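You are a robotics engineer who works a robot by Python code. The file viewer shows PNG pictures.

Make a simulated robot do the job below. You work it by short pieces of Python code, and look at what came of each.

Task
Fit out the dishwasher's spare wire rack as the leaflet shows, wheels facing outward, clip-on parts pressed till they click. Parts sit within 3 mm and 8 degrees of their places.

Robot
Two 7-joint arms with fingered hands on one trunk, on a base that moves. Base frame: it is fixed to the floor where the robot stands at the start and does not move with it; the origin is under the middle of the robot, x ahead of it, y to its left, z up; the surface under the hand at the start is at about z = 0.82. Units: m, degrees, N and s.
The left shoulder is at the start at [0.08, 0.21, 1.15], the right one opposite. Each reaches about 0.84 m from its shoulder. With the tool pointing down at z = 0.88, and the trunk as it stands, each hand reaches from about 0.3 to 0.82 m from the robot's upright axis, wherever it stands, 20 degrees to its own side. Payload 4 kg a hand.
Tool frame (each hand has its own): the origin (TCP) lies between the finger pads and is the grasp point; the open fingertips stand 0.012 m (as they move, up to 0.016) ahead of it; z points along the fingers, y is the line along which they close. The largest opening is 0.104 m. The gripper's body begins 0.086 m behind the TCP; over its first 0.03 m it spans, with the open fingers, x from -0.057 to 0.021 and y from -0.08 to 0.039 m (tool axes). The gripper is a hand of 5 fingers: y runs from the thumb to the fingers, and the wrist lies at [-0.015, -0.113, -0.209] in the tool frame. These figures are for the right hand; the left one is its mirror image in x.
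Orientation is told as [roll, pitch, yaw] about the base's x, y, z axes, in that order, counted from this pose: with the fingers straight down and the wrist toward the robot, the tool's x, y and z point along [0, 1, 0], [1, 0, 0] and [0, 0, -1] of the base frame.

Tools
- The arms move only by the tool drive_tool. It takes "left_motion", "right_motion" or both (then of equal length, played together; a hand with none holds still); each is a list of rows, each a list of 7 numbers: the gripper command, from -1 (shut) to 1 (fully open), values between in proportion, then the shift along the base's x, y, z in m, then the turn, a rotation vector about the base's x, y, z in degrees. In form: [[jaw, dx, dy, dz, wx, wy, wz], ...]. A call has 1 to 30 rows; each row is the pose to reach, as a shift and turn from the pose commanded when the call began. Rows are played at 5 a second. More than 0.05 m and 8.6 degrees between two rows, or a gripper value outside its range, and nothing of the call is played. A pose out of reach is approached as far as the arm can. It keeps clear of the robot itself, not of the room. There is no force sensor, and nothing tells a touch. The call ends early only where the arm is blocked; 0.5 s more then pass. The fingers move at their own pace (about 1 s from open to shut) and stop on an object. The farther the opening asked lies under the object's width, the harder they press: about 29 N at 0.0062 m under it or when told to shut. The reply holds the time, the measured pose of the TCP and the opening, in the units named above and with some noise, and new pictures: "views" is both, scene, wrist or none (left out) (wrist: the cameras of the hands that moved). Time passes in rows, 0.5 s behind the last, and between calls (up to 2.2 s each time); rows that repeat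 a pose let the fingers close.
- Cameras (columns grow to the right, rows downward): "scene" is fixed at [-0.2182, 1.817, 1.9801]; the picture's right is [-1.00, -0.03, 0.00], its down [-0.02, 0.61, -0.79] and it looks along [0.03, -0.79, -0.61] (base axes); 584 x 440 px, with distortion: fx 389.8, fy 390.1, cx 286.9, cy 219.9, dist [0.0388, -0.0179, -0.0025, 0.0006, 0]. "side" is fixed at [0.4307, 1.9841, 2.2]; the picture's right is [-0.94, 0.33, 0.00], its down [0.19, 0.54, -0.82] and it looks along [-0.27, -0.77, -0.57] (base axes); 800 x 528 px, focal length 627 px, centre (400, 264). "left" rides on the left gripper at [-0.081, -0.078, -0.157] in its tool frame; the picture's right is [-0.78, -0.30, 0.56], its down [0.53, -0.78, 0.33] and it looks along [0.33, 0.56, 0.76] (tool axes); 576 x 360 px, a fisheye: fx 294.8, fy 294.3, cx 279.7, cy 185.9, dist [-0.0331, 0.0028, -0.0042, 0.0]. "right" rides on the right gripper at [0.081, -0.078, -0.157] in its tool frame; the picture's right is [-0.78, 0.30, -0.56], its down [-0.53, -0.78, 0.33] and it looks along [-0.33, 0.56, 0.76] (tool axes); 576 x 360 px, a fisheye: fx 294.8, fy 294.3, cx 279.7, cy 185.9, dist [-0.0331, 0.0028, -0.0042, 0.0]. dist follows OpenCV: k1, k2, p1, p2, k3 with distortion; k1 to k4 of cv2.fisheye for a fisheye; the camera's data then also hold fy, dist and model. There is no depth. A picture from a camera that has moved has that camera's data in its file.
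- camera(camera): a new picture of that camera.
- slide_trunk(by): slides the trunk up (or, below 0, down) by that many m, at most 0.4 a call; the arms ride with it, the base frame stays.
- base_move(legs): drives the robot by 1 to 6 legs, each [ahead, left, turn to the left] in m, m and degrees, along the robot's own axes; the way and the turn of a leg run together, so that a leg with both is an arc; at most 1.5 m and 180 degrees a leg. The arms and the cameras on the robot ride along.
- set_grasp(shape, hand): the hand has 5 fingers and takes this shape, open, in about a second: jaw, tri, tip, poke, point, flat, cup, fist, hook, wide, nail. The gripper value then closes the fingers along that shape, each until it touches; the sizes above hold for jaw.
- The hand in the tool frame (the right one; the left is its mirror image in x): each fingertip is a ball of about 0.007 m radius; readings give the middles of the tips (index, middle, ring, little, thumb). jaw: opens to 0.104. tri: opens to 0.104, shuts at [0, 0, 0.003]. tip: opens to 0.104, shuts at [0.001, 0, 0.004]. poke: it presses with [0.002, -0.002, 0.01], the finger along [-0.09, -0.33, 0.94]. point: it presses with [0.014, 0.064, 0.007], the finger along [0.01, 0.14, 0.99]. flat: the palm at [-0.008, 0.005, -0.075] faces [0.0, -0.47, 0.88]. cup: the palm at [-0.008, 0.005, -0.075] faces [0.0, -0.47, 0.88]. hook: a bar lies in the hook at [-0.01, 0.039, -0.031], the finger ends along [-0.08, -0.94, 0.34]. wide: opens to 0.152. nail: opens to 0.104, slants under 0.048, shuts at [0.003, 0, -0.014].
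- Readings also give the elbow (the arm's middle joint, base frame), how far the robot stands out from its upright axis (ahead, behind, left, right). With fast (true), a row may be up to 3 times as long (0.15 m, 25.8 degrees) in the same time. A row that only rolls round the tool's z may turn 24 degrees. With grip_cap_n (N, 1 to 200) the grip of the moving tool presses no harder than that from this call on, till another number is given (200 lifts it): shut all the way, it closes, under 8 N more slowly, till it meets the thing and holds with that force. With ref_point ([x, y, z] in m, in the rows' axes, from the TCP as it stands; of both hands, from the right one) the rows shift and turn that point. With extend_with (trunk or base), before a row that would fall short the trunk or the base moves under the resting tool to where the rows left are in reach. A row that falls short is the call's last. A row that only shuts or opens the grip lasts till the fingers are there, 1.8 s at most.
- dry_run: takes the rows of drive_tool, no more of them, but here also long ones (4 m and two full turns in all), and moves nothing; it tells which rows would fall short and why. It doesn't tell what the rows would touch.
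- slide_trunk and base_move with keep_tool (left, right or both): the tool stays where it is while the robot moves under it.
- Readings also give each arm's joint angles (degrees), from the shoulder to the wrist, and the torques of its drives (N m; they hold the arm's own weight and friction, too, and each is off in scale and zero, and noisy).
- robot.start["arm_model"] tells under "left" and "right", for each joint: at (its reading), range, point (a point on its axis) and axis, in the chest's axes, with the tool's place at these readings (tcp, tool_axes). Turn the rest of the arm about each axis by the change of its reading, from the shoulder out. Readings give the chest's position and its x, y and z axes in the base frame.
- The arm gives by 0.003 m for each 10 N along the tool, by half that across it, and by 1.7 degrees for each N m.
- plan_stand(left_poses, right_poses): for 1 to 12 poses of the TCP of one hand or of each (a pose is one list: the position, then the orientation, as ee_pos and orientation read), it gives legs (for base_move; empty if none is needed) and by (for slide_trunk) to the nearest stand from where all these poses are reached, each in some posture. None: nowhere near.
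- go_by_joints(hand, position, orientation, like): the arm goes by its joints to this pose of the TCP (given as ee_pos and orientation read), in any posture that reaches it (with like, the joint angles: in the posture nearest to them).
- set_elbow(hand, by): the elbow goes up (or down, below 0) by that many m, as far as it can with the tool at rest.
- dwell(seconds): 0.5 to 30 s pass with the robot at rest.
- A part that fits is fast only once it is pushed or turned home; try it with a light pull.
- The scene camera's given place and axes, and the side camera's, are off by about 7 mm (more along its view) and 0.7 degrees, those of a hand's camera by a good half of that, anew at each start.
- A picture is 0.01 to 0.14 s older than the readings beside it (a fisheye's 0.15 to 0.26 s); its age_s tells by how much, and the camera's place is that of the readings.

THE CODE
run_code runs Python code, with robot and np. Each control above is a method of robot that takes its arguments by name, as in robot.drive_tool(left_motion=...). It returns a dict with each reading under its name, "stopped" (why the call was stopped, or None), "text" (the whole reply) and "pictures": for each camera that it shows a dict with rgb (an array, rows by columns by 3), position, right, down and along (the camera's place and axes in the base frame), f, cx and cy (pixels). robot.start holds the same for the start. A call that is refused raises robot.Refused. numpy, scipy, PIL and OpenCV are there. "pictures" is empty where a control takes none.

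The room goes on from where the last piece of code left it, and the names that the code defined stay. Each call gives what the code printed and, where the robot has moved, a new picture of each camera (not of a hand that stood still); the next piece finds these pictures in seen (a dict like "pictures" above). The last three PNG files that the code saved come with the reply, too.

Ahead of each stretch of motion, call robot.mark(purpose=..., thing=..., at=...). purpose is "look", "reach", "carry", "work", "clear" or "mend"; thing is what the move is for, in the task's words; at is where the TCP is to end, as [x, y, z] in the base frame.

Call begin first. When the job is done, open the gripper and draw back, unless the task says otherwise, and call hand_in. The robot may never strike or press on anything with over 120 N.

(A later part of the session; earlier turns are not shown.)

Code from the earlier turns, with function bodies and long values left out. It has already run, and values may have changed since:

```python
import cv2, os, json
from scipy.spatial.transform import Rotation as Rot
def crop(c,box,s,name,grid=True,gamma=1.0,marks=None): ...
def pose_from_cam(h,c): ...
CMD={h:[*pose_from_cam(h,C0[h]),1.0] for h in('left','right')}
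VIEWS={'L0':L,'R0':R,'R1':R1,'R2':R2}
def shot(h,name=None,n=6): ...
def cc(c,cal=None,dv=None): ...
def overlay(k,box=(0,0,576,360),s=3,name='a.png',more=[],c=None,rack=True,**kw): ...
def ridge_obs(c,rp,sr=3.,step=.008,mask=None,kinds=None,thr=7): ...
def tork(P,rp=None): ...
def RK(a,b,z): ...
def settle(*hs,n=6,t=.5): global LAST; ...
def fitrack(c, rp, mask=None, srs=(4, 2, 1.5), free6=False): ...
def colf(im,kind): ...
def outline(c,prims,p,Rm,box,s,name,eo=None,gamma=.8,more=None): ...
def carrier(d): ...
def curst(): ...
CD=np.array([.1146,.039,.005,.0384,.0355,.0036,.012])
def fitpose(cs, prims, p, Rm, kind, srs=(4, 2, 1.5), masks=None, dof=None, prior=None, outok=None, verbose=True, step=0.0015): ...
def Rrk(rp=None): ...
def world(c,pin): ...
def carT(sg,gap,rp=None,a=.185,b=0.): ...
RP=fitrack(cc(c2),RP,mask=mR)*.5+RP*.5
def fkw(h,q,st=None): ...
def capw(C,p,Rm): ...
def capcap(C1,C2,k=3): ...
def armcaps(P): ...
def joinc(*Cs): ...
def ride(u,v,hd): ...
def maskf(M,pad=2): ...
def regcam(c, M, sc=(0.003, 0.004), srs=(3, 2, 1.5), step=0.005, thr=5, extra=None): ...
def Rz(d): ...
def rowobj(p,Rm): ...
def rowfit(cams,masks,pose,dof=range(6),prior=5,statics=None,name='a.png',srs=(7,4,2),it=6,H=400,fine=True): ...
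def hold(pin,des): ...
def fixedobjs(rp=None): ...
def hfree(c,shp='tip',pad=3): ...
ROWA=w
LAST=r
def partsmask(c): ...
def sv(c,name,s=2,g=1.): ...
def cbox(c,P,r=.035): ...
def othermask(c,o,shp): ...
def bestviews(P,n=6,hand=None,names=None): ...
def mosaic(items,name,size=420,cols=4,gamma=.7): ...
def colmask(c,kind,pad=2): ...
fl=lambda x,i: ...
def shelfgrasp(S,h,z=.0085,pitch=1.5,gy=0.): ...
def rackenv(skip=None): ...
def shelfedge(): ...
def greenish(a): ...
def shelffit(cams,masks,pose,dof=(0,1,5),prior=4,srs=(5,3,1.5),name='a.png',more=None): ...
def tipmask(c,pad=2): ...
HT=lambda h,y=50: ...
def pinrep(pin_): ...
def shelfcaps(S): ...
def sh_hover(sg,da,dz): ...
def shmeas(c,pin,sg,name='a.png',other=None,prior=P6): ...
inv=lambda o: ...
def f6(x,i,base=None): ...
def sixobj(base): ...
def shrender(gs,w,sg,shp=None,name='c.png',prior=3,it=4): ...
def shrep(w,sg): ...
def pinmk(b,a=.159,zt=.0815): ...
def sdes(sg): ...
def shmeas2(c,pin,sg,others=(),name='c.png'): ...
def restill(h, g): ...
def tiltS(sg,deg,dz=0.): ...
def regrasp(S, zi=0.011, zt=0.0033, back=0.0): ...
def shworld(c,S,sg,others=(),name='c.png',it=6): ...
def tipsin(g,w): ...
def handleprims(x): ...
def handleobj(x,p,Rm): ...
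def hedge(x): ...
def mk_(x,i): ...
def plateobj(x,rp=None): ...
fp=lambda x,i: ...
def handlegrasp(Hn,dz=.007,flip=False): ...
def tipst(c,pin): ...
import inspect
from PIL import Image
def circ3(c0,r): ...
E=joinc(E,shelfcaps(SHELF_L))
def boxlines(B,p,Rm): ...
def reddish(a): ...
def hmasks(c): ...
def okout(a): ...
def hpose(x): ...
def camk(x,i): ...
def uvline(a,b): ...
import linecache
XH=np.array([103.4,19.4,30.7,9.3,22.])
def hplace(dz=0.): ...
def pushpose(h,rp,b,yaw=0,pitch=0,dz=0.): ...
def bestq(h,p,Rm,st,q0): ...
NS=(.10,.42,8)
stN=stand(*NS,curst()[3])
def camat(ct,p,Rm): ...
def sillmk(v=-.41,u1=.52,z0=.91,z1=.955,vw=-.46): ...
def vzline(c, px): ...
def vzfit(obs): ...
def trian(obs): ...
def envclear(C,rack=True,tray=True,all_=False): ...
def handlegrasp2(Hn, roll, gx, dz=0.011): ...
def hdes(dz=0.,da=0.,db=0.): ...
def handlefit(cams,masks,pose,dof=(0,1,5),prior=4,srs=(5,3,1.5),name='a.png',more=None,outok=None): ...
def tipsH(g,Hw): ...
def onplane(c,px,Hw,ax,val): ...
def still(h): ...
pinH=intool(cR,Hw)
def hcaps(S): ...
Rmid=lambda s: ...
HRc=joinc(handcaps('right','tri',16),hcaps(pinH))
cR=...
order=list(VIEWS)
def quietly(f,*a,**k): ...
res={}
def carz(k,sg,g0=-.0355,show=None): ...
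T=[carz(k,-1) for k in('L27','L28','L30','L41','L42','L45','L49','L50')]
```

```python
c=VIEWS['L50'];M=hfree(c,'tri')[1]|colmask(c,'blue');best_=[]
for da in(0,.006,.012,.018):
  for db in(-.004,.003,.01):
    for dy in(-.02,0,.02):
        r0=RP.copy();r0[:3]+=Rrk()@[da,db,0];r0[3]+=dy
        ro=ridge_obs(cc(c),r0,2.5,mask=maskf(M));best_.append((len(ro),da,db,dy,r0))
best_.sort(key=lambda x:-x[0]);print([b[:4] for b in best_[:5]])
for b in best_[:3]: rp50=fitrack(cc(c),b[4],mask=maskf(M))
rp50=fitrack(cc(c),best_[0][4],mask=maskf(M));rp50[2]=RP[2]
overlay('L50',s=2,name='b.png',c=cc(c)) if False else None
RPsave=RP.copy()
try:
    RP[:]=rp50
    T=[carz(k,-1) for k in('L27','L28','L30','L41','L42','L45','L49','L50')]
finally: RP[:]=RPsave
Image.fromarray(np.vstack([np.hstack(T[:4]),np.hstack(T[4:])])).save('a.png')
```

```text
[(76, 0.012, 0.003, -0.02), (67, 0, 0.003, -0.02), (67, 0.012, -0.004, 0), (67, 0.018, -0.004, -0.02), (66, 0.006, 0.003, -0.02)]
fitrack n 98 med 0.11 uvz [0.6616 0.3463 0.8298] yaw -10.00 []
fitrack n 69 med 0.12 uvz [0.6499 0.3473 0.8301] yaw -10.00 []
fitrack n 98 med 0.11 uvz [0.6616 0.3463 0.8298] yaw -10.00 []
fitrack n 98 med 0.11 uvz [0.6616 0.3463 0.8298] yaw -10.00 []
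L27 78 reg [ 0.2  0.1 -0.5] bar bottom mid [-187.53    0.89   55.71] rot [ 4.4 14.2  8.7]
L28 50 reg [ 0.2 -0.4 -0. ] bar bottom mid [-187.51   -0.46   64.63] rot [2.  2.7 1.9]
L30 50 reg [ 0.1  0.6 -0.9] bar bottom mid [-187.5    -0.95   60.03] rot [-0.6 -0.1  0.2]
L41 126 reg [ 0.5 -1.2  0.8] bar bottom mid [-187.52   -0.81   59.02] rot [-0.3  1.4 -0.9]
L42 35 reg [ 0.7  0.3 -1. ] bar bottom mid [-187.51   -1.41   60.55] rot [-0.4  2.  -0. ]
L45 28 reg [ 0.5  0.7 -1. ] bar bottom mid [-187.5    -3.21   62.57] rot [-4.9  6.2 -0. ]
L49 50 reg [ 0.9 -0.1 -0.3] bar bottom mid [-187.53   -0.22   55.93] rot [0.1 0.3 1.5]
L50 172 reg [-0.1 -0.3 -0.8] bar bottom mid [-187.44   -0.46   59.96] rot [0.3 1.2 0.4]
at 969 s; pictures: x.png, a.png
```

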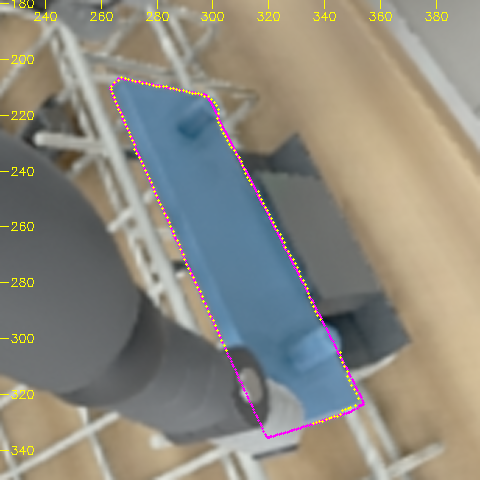

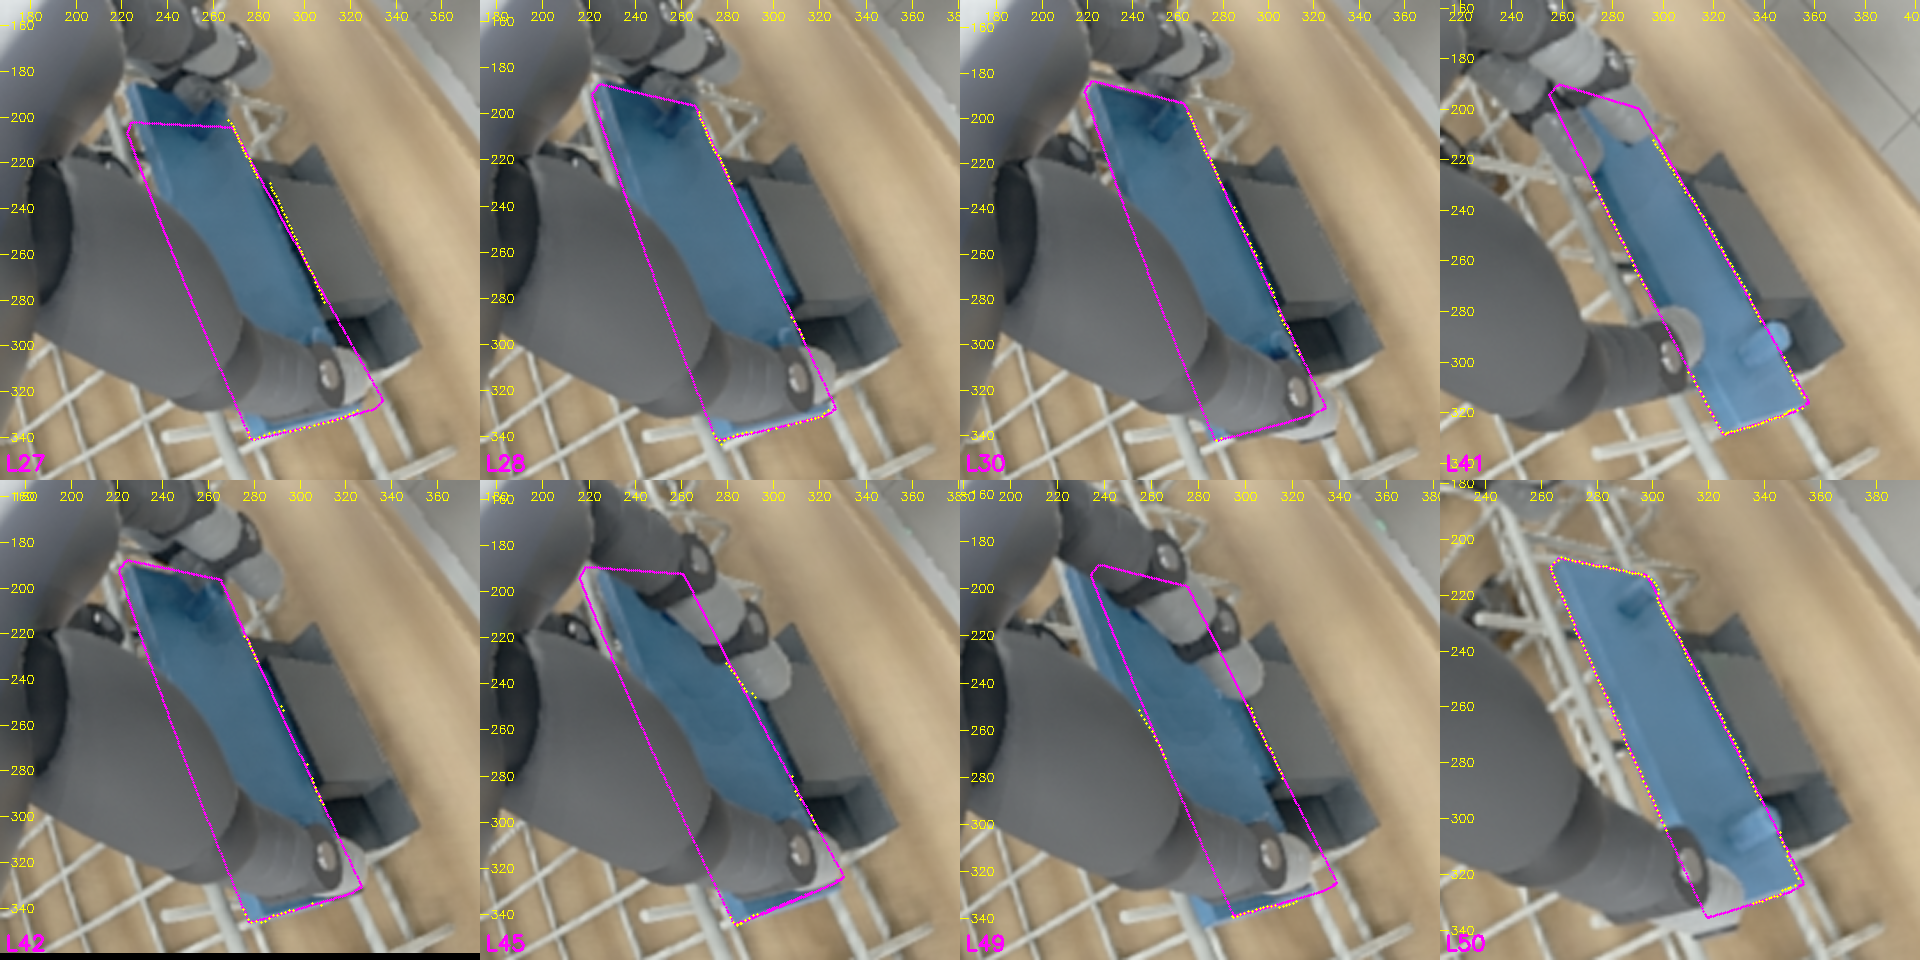

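```python
def pickviews(P,n=10,mind=.05,first={'R':93,'L':93},maxd=.42):
    out=[]
    for d,k,q in bestviews(P,n=400):
        v=VIEWS[k]
        if int(k[1:])<first[k[0]] or 'tips' not in v or 'pose' not in v or d>maxd: continue
        c_=cc(v);b=colf(np.asarray(v['rgb'],np.float32),'blue')>.5;qq=np.array(q,int);a=b[max(qq[1]-50,0):qq[1]+50,max(qq[0]-50,0):qq[0]+50].sum()
        if a>350 and all(np.linalg.norm(c_['position']-x[1])>mind for x in out): out.append((k,c_['position'],d,a))
    return out[:n]
PV={}
for sg in(-1,1):
    PV[sg]=pickviews(RK(sg*.186,0,.08),12);print(sg,[(k,d,(tork(p)*1e3).round().tolist()) for k,p,d,a in PV[sg]])
mosaic([(dict(cc(k),name=k),RK(-.186,0,.075),.075,None) for k,*_ in PV[-1]],'a.png',size=400)
mosaic([(dict(cc(k),name=k),RK(.186,0,.075),.075,None) for k,*_ in PV[1]],'b.png',size=400)
```

```text
-1 [('R167', 0.174, [-212.0, -59.0, 241.0]), ('R186', 0.185, [-252.0, 47.0, 247.0]), ('R173', 0.204, [-242.0, -131.0, 225.0]), ('R194', 0.225, [-212.0, -120.0, 269.0]), ('R200', 0.254, [-228.0, -169.0, 265.0]), ('L103', 0.354, [-176.0, 255.0, 325.0])]
1 [('L186', 0.207, [31.0, 30.0, 214.0]), ('R213', 0.216, [42.0, -40.0, 235.0]), ('R112', 0.278, [-56.0, 104.0, 169.0]), ('R127', 0.347, [-131.0, 104.0, 176.0]), ('L144', 0.381, [-75.0, -248.0, 204.0]), ('L187', 0.384, [-125.0, -25.0, 303.0])]
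at 969 s; pictures: a.png, b.png
```

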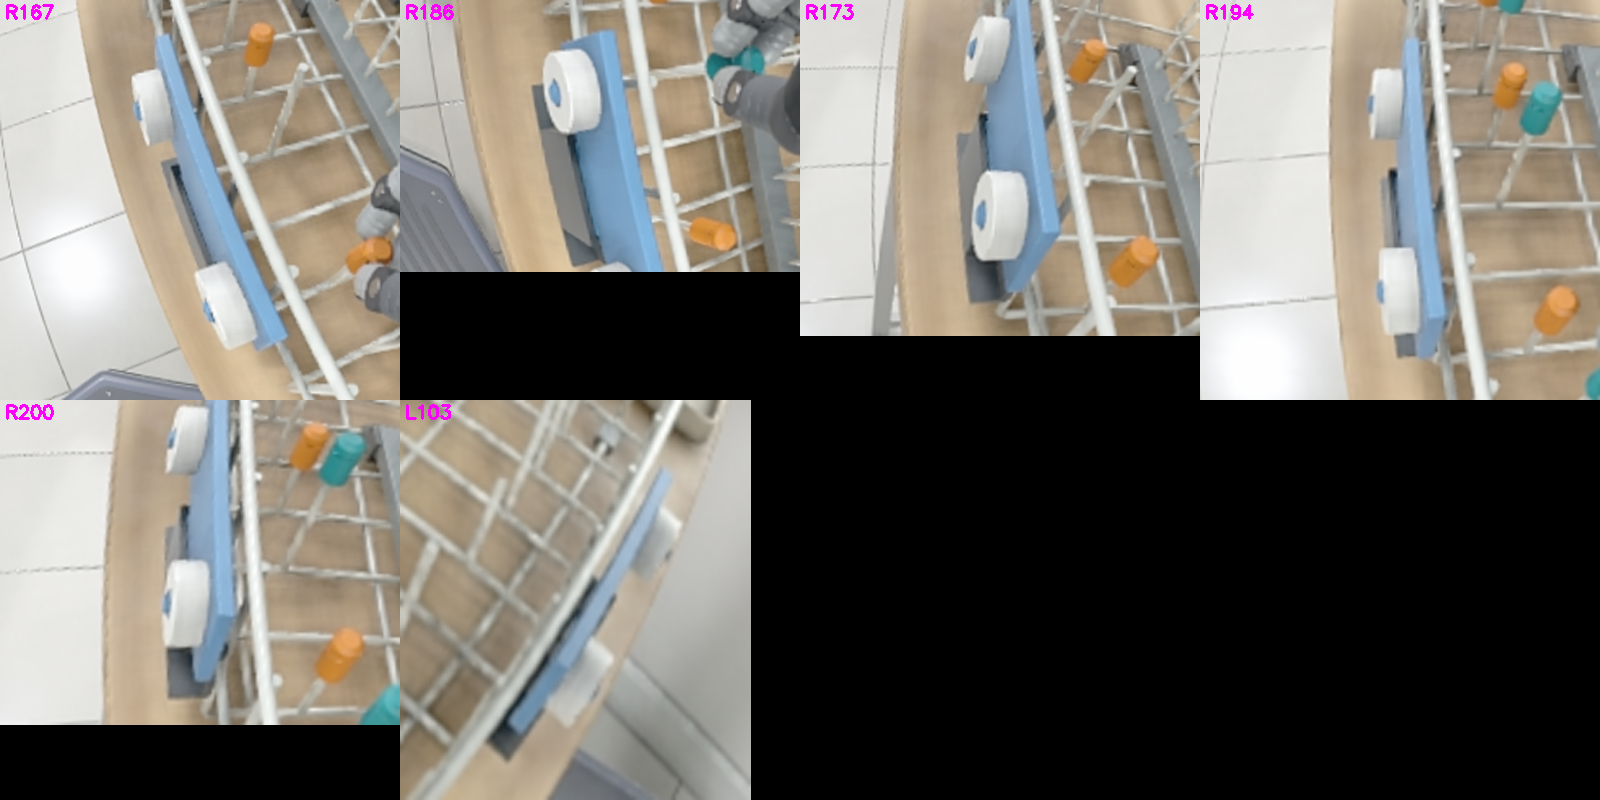

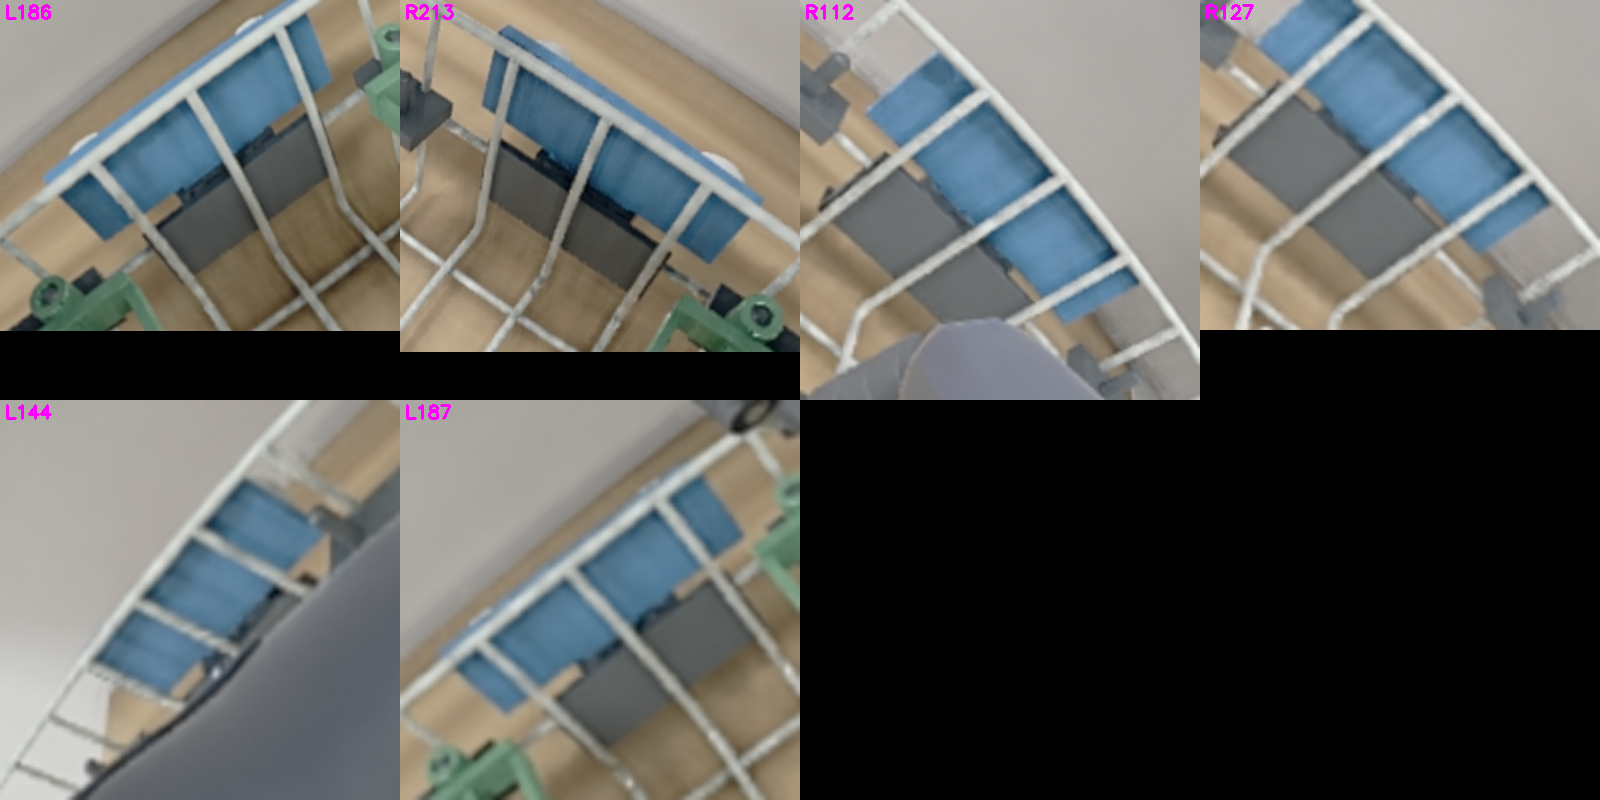

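```python
GC={}
for sg in(-1,1):
    for k,*_ in PV[sg]:
        c=VIEWS[k];M=hfree(c,'tri')[1]|hfree(c,'tip')[1]|partsmask(cc(c))|colmask(c,'green')|colmask(c,'blue')
        GC[k],s=quietly(regcam,c,M);print(s.strip().split('\n')[-1])
def notwhite(a): return not(a.min()>.8*a.max() and a.mean()>125)
def carfit(sg,keys,name):
    p0,R0=carT(sg,-.036,RP);B=np.zeros((6,6));Rr=Rrk();B[:3,:3]=Rr;B[3:,3:]=Rr
    m=R0@[0,.02,0];pr_=[(x[0],x[1]-[0,.02,0],x[2]-[0,.02,0],*x[3:]) for x in carrier(CD)[:1]]
    gs=[GC[k] for k in keys]
    p,Rm,Eo=fitpose(gs,pr_,p0+m,R0,'blue',srs=(4,2,1.5),masks=[maskf(hfree(VIEWS[k],'tri')[1],2) for k in keys],dof=B,prior=[.002,.002,.004,.03,.03,.03],outok=notwhite,step=.001)
    T=[]
    for g,e in zip(gs,Eo):
        b,s_=cbox(g,p,.07);t=outline(g,pr_,p,Rm,b,s_*.7,'x.png',e,gamma=.7)[:560,:560];T.append(np.pad(t,((0,560-t.shape[0]),(0,560-t.shape[1]),(0,0))))
    while len(T)%3:T.append(T[0]*0)
    Image.fromarray(np.vstack([np.hstack(T[i:i+3]) for i in range(0,len(T),3)])).save(name)
    print(sg,'bar middle',(tork(p)*1e3).round(2),'rot',(Rot.from_matrix(Rm@R0.T).as_rotvec(degrees=True)@Rr).round(1));return p,Rm
CF=carfit(-1,[k for k,*_ in PV[-1]],'a.png');CB=carfit(1,[k for k,*_ in PV[1]],'b.png')
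```

```text
reg R167 511 shift(a,b,z) [ 0.2  0.8 -1.6] [ 0.02  0.09 -0.  ]
reg R186 437 shift(a,b,z) [-1.9 -1.6 -0.5] [ 0.07  0.26 -0.11]
reg R173 418 shift(a,b,z) [-0.9 -1.  -1.2] [-0.04  0.02 -0.12]
reg R194 504 shift(a,b,z) [-2.2 -0.4 -2.8] [-0.07  0.01 -0.11]
reg R200 523 shift(a,b,z) [-0.4 -0.3 -0.5] [ 0.05  0.1  -0.09]
reg L103 1027 shift(a,b,z) [-0.5 -0.6 -0. ] [-0.01 -0.3   0.01]
reg L186 295 shift(a,b,z) [-0.7  1.5 -0. ] [-0.01 -0.12  0.04]
reg R213 374 shift(a,b,z) [-1.3  0.  -0.8] [0.22 0.08 0.06]
reg R112 431 shift(a,b,z) [-1.8  0.4 -1.2] [ 0.15 -0.02  0.04]
reg R127 539 shift(a,b,z) [-2.2 -1.2 -1.4] [ 0.13  0.02 -0.03]
reg L144 212 shift(a,b,z) [ 0.4 -0.2 -0.1] [-0.28 -0.24 -0.25]
reg L187 700 shift(a,b,z) [-0.3  0.2 -1.7] [-0.13 -0.1   0.11]
fit n [200, 150, 185, 171, 100, 77] med 0.29 d mm [ 0.   0.6 -0.3] deg [0.5 2.8 0.1] sd [0.04 0.04 0.09 1.68 1.65 0.66]
-1 bar middle [-187.56    0.56   79.73] rot [0.1 2.8 0.1]
fit n [222, 228, 144, 108, 116, 172] med 0.20 d mm [ 0.8 -0.7 -0.2] deg [-0.4 -0.2 -1.8] sd [0.07 0.03 0.06 1.22 1.73 1.29]
1 bar middle [188.39  -0.57  79.78] rot [-0.3 -0.3 -1.8]
at 969 s; pictures: a.png, x.png, b.png
```

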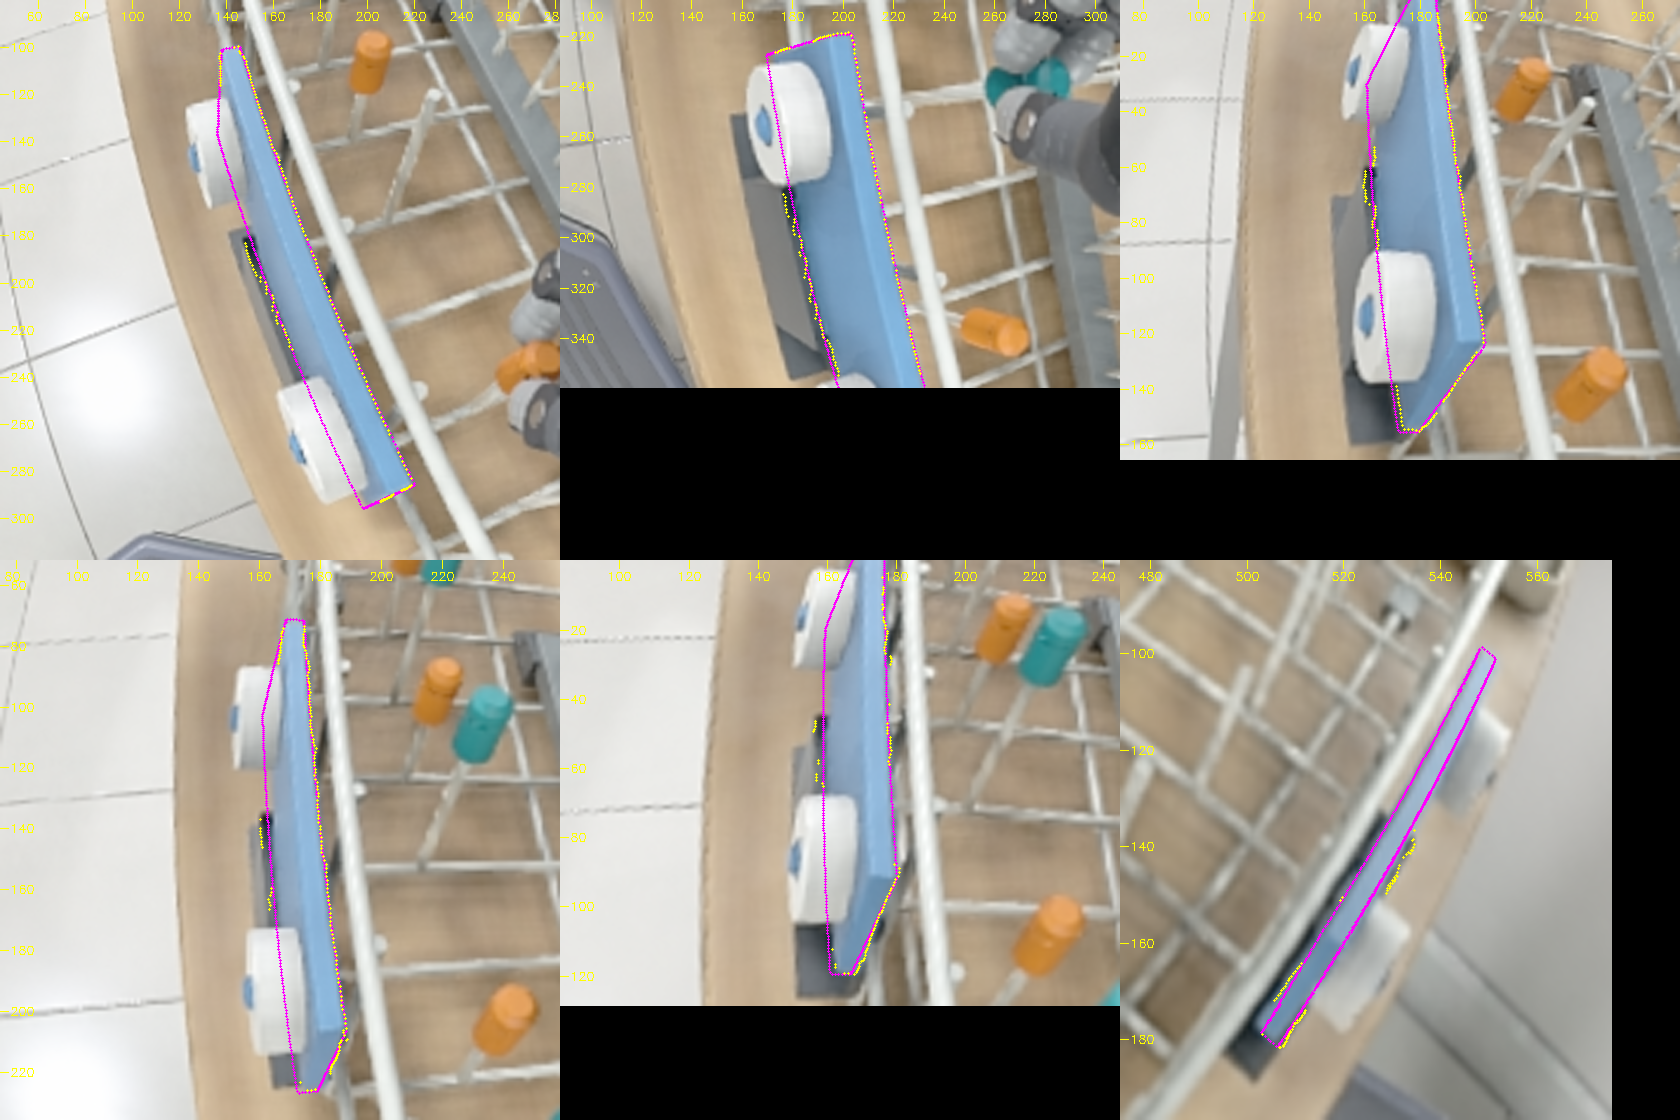

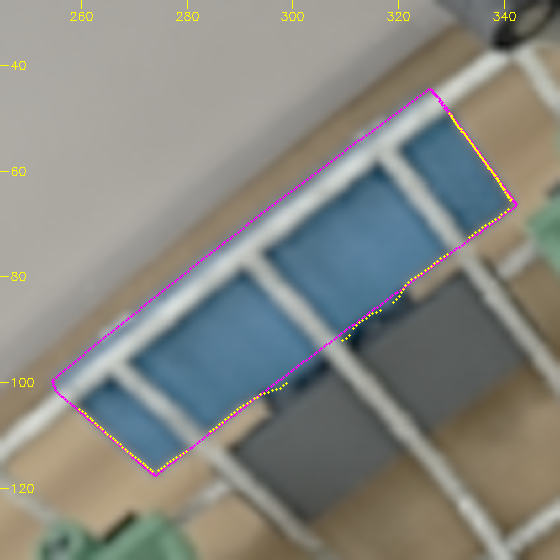

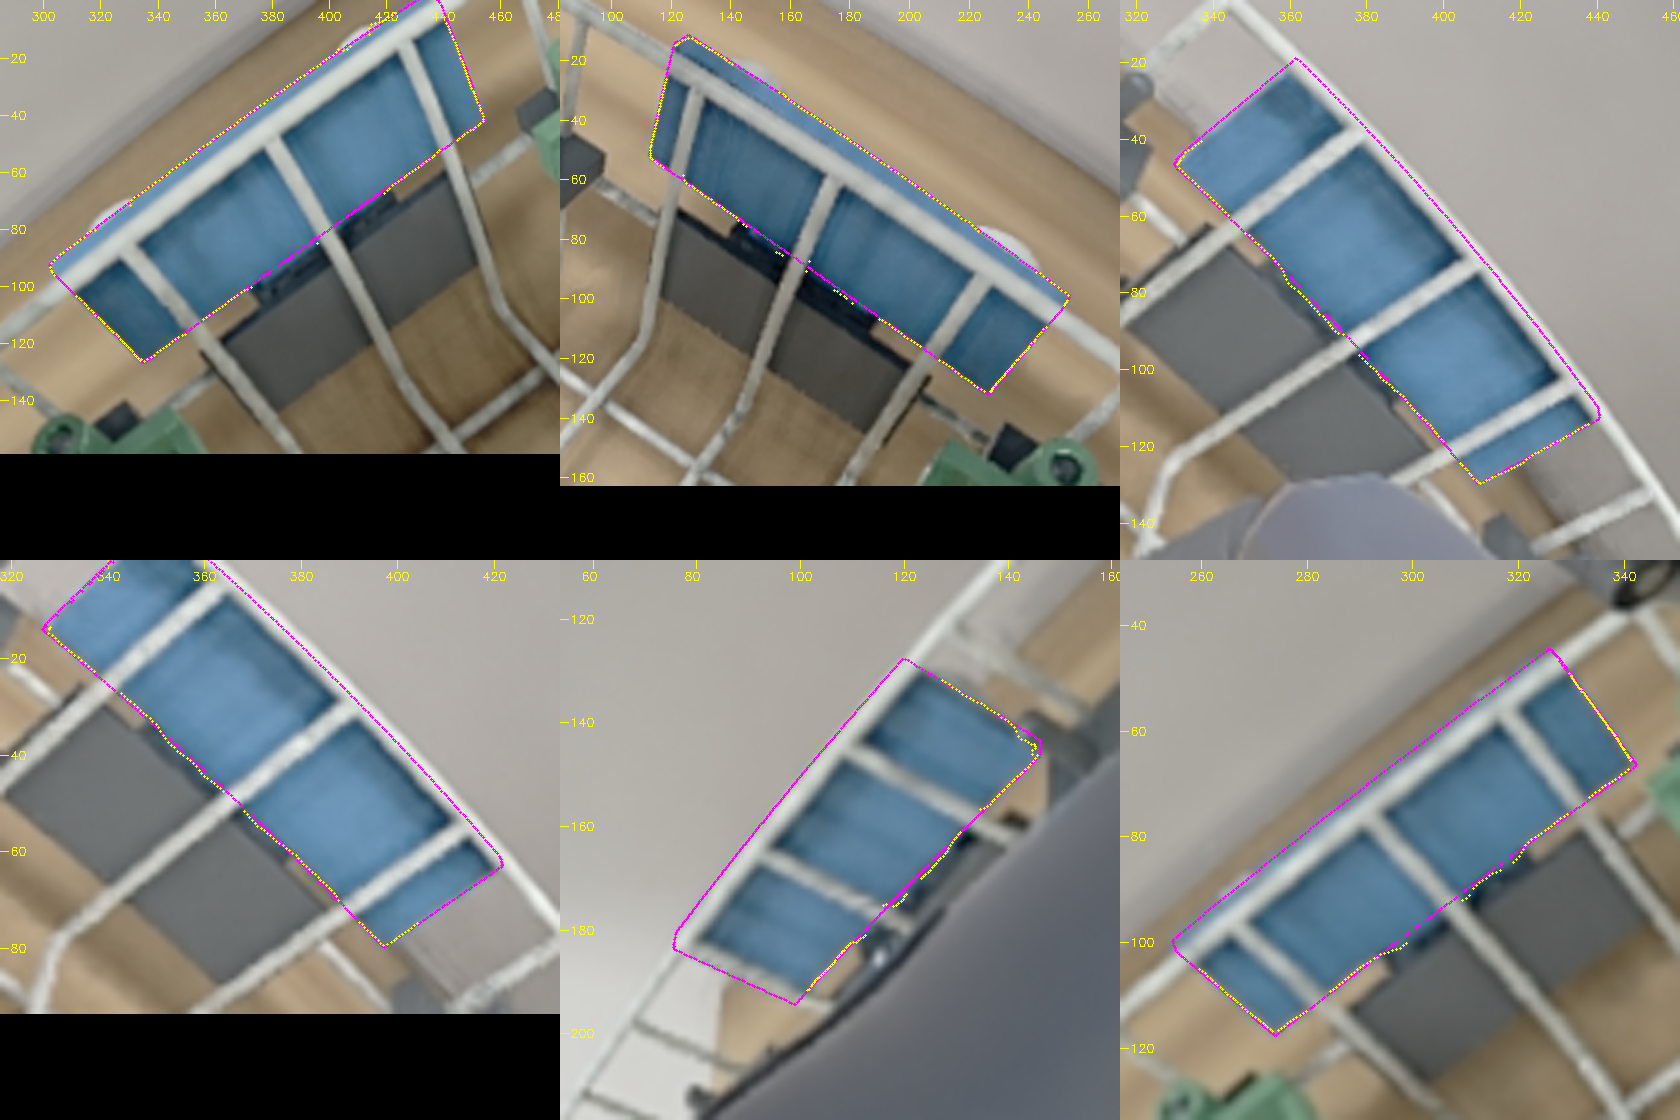

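```python
stA=curst();mk=[]
qL=np.array(LAST['left_joint angles']);qR=np.array(LAST['right_joint angles'])
for s in np.linspace(0,1,5):
    s_=list(np.array(stA)*(1-s)+np.array(stN)*s);o=[]
    for h,q,C in(('left',qL,HT('left',46)),('right',qR,HRc)):
        p,Rm,P=fkw(h,q,s_);A=joinc(armcaps(P),capw(C,p,Rm));o+=[capcap(A,E,1)[0],envclear(A,False,False)]
    print(s,o);mk.append(circ3(np.array([s_[0],s_[1],0.]),.28))
crop(shot('scene'),(0,100,584,440),3,'a.png',marks=mk);
```

```text
0.0 [('th0', 'cap', 61.2), (151, 'shelf'), ('hcheek', 'top', 44.8), (60, 'shelf')]
0.25 [('th0', 'cap', 49.2), (169, 'table'), ('hcheek', 'slat', 66.4), (83, 'shelf')]
0.5 [('th0', 'top', 39.8), (168, 'table'), ('hcheek', 'rowtine', 67.1), (109, 'shelf')]
0.75 [('ix0', 'top', 50.9), (168, 'table'), ('hcheek', 'rowtine', 66.7), (138, 'shelf')]
1.0 [('ix0', 'top', 103.8), (180, 'table'), ('ix0', 'top', 51.7), (165, 'table')]
shot C2
at 969 s; pictures: a.png
```

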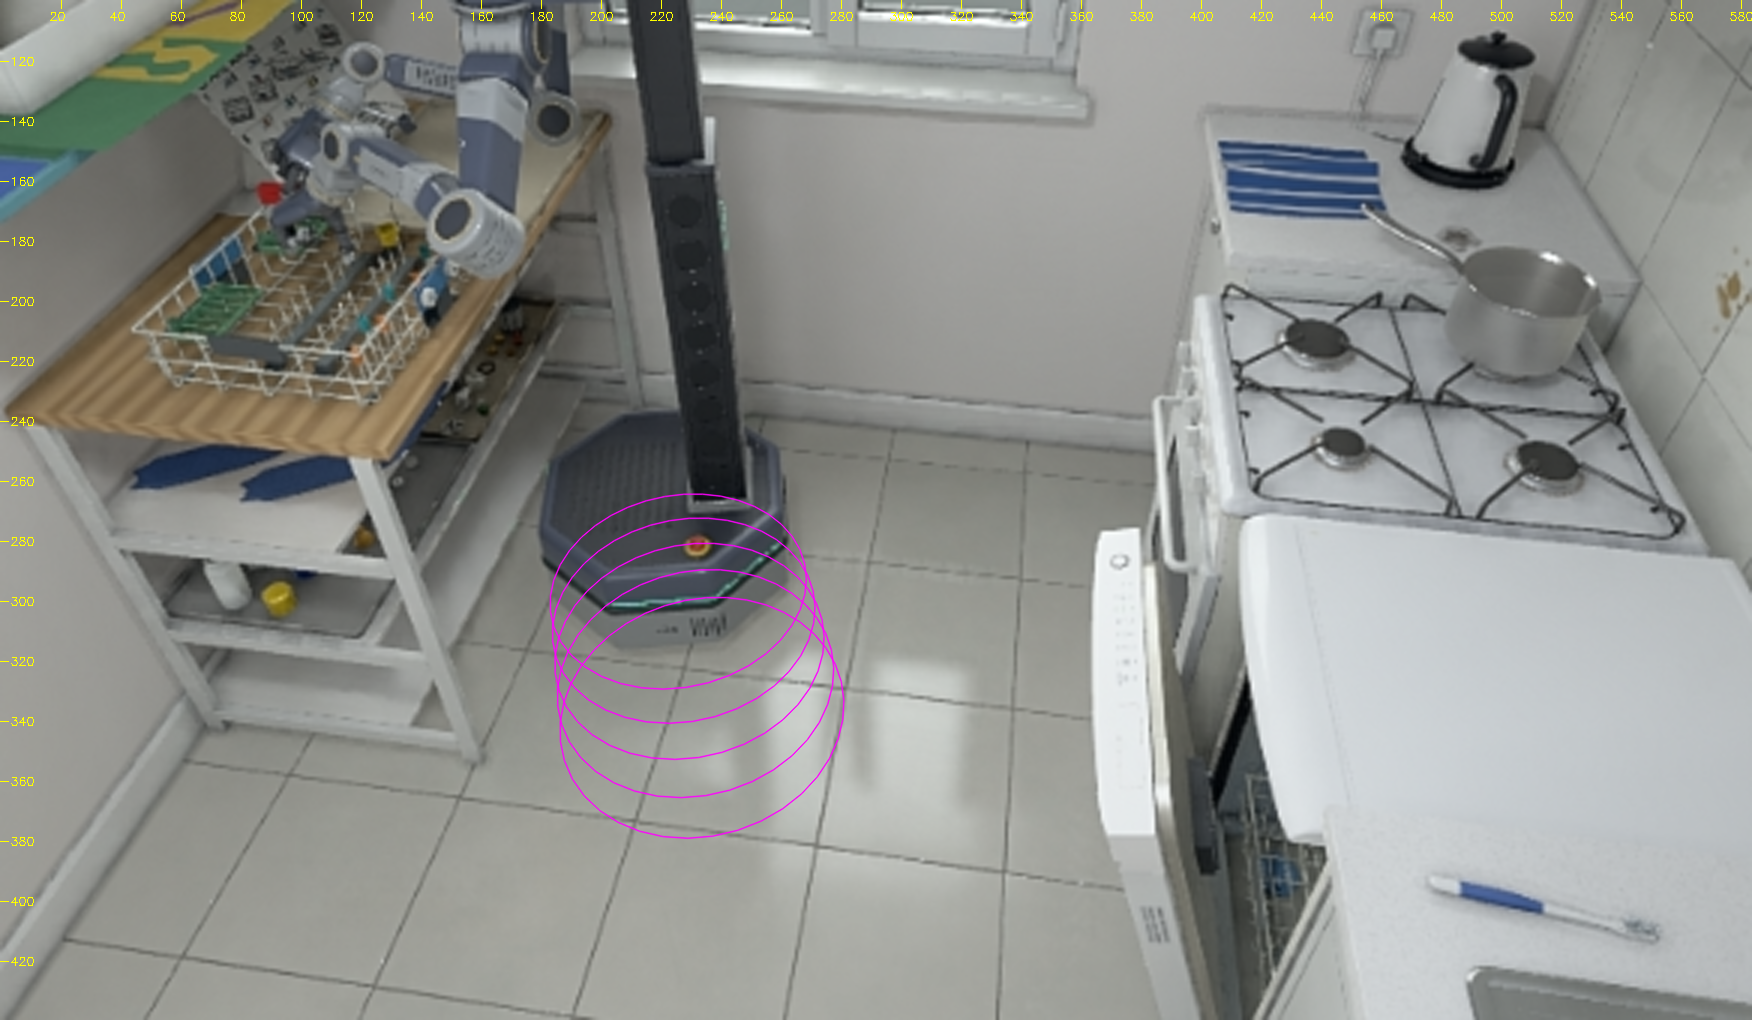

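```python
robot.mark(purpose='carry',thing='red handle',at=[float(x) for x in hold(pinH,hdes())[0]])
offR=cR['pose'][0]-CMD['right'][0]
r=ride(*NS)
cL,cR=settle('left','right')
sv(cR,'a.png',2);sv(cL,'b.png',2)
```

```text
left t 971.7 pos [0.5698, 0.6141, 0.9824] [0.6, -3.5, -14.1] err mm [ 0.6  6.6 -0.6] deg [-0.1  0.  -0. ] w 0.076 q [79.6, 59.2, -109.6, 119.4, 30.7, -55.9, 36.4]
right t 971.7 pos [0.6548, 0.4328, 0.9854] [-35.8, -0.5, 81.0] err mm [-0.3  5.8 -3. ] deg [-0.6  0.5 -0.7] w 0.0152 q [-62.3, 19.9, 46.9, 98.6, 9.4, -67.9, -80.3]
base uv [0.103 0.412 0.   ] 7.8 elbows [0.15 0.9  1.18] [0.23 0.3  1.03] [0.1506, 0.4006, 1.3225]
shot L188
  left act-cmd [ 2.2  6.  -0.9] [-0.   -0.1   0.03] read-cmd [ 0.7  6.5 -0.6] w 0.076 tips [[0.2, 45.7, 4.2], [9.7, -3.1, -48.1], [0.3, -45.4, 2.7]]
shot R228
  right act-cmd [-0.5  5.8 -3.1] [-0.52  0.48 -0.7 ] read-cmd [-0.3  5.6 -3.2] w 0.0151 tips [[9.4, 13.9, 3.9], [-8.6, 14.1, 2.9], [0.5, -16.1, 3.2]]
at 972 s; pictures: scene, right, left, side, a.png, b.png
```

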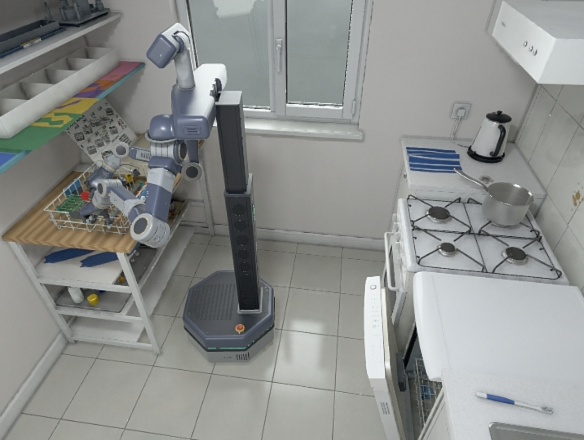

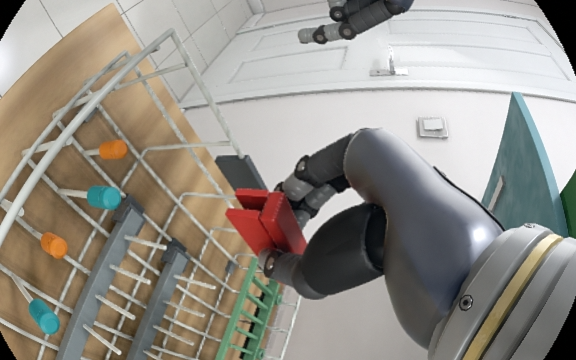

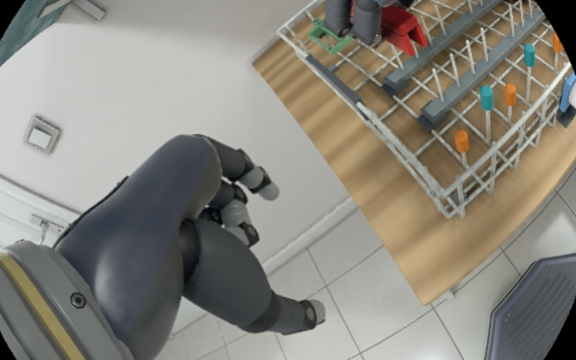

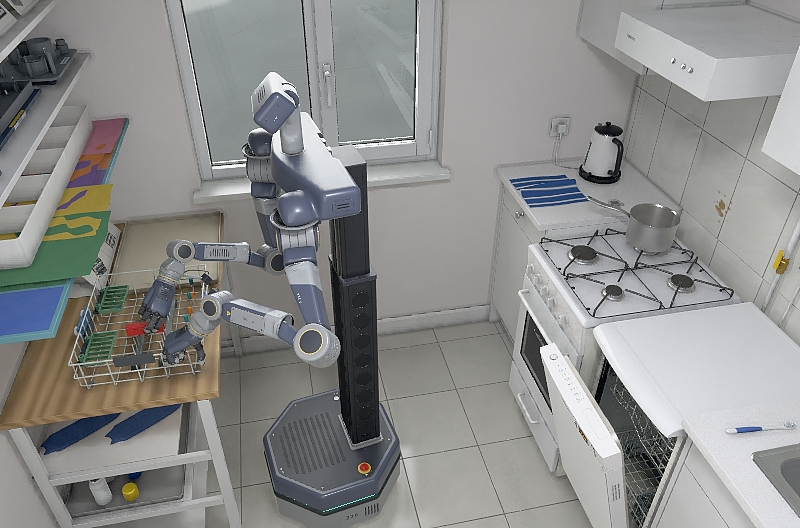

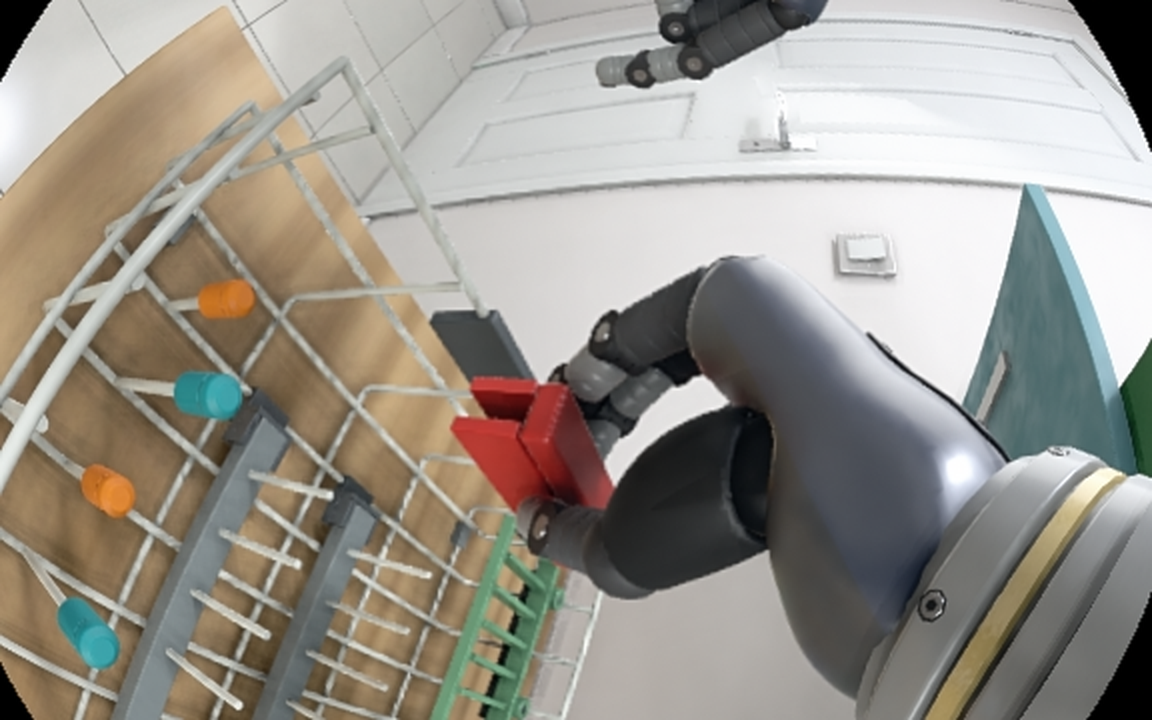

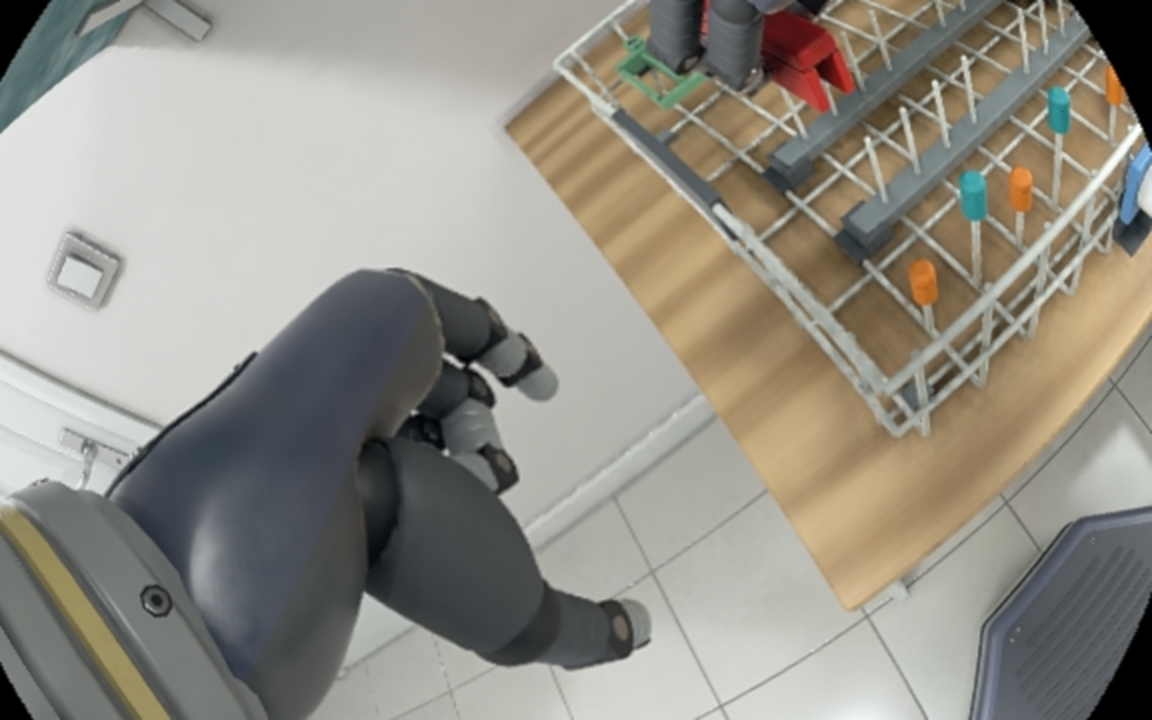

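```python
CMD['right'][0]=CMD['right'][0]+[-1e-3,6.2e-3,0];CMD['left'][0]=CMD['left'][0]+[-.5e-3,6.6e-3,0]
def hdes(dz=0.,da=0.,db=0.): return RK(da,.2166+db,.1069-XH[4]*1e-3+dz),Rrk()@Rz(180)
def hrep(w):
    e=[(tork(w[0]+w[1]@[s*XH[0]*.5e-3,0,0])-[-s*XH[0]*.5e-3,.2166,.1069-XH[4]*1e-3])*1e3 for s in(1,-1)]
    print('  near end',e[0].round(2),'far end',e[1].round(2),'rot(a,b,z)',(Rot.from_matrix(w[1]@hdes()[1].T).as_rotvec(degrees=True)@Rrk()).round(2))
def hmasks2(cR,cL):
    t=cR['tips']*1e3;MR=hfree(cR,'tri')[1];ML=hfree(cL,'tip')[1]|othermask(cc(cL),cR,'tri');return MR,ML
def hregs(cR,cL):
    MR,ML=hmasks2(cR,cL);out=[]
    for c,M in((cR,MR),(cL,ML)):
        g,s=quietly(regcam,c,M|partsmask(cc(c))|colmask(c,'yellow')|colmask(c,'green')|colmask(c,'red'));print(s.strip().split('\n')[-1]);out.append(g)
    return out[0],out[1],MR,ML
gR,gL,MR,ML=hregs(cR,cL)
ML=hfree(cL,'tip')[1]|othermask(gL,gR,'tri')
w=handlefit([gR,gL],[maskf(MR,1),maskf(ML,0)],world(gR,pinH),dof=range(6),prior=[2,2,2,3,2,1.5]);hrep(w);tipsH(gR,w)
```

```text
reg R228 430 shift(a,b,z) [-1.3 -0.5 -1. ] [0.14 0.14 0.07]
reg L188 521 shift(a,b,z) [-1.9 -2.  -1.2] [-0.02 -0.09 -0.  ]
fit n [127, 115] med 0.27 d mm [-0.9 -0.5  0.2] deg [ 0.8  0.5 -0.7] sd [0.09 0.15 0.12 6.23 4.01 4.26]
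  near end [-34.74 -64.12  51.89] far end [-34.8  -66.87  49.78] rot(a,b,z) [ 0.31  1.17 -1.53]
  index, middle, thumb in handle [[20.2, -14.6, 10.8], [6.4, -14.9, 22.4], [13.1, 15.4, 16.5]]
at 972 s; pictures: a.png
```

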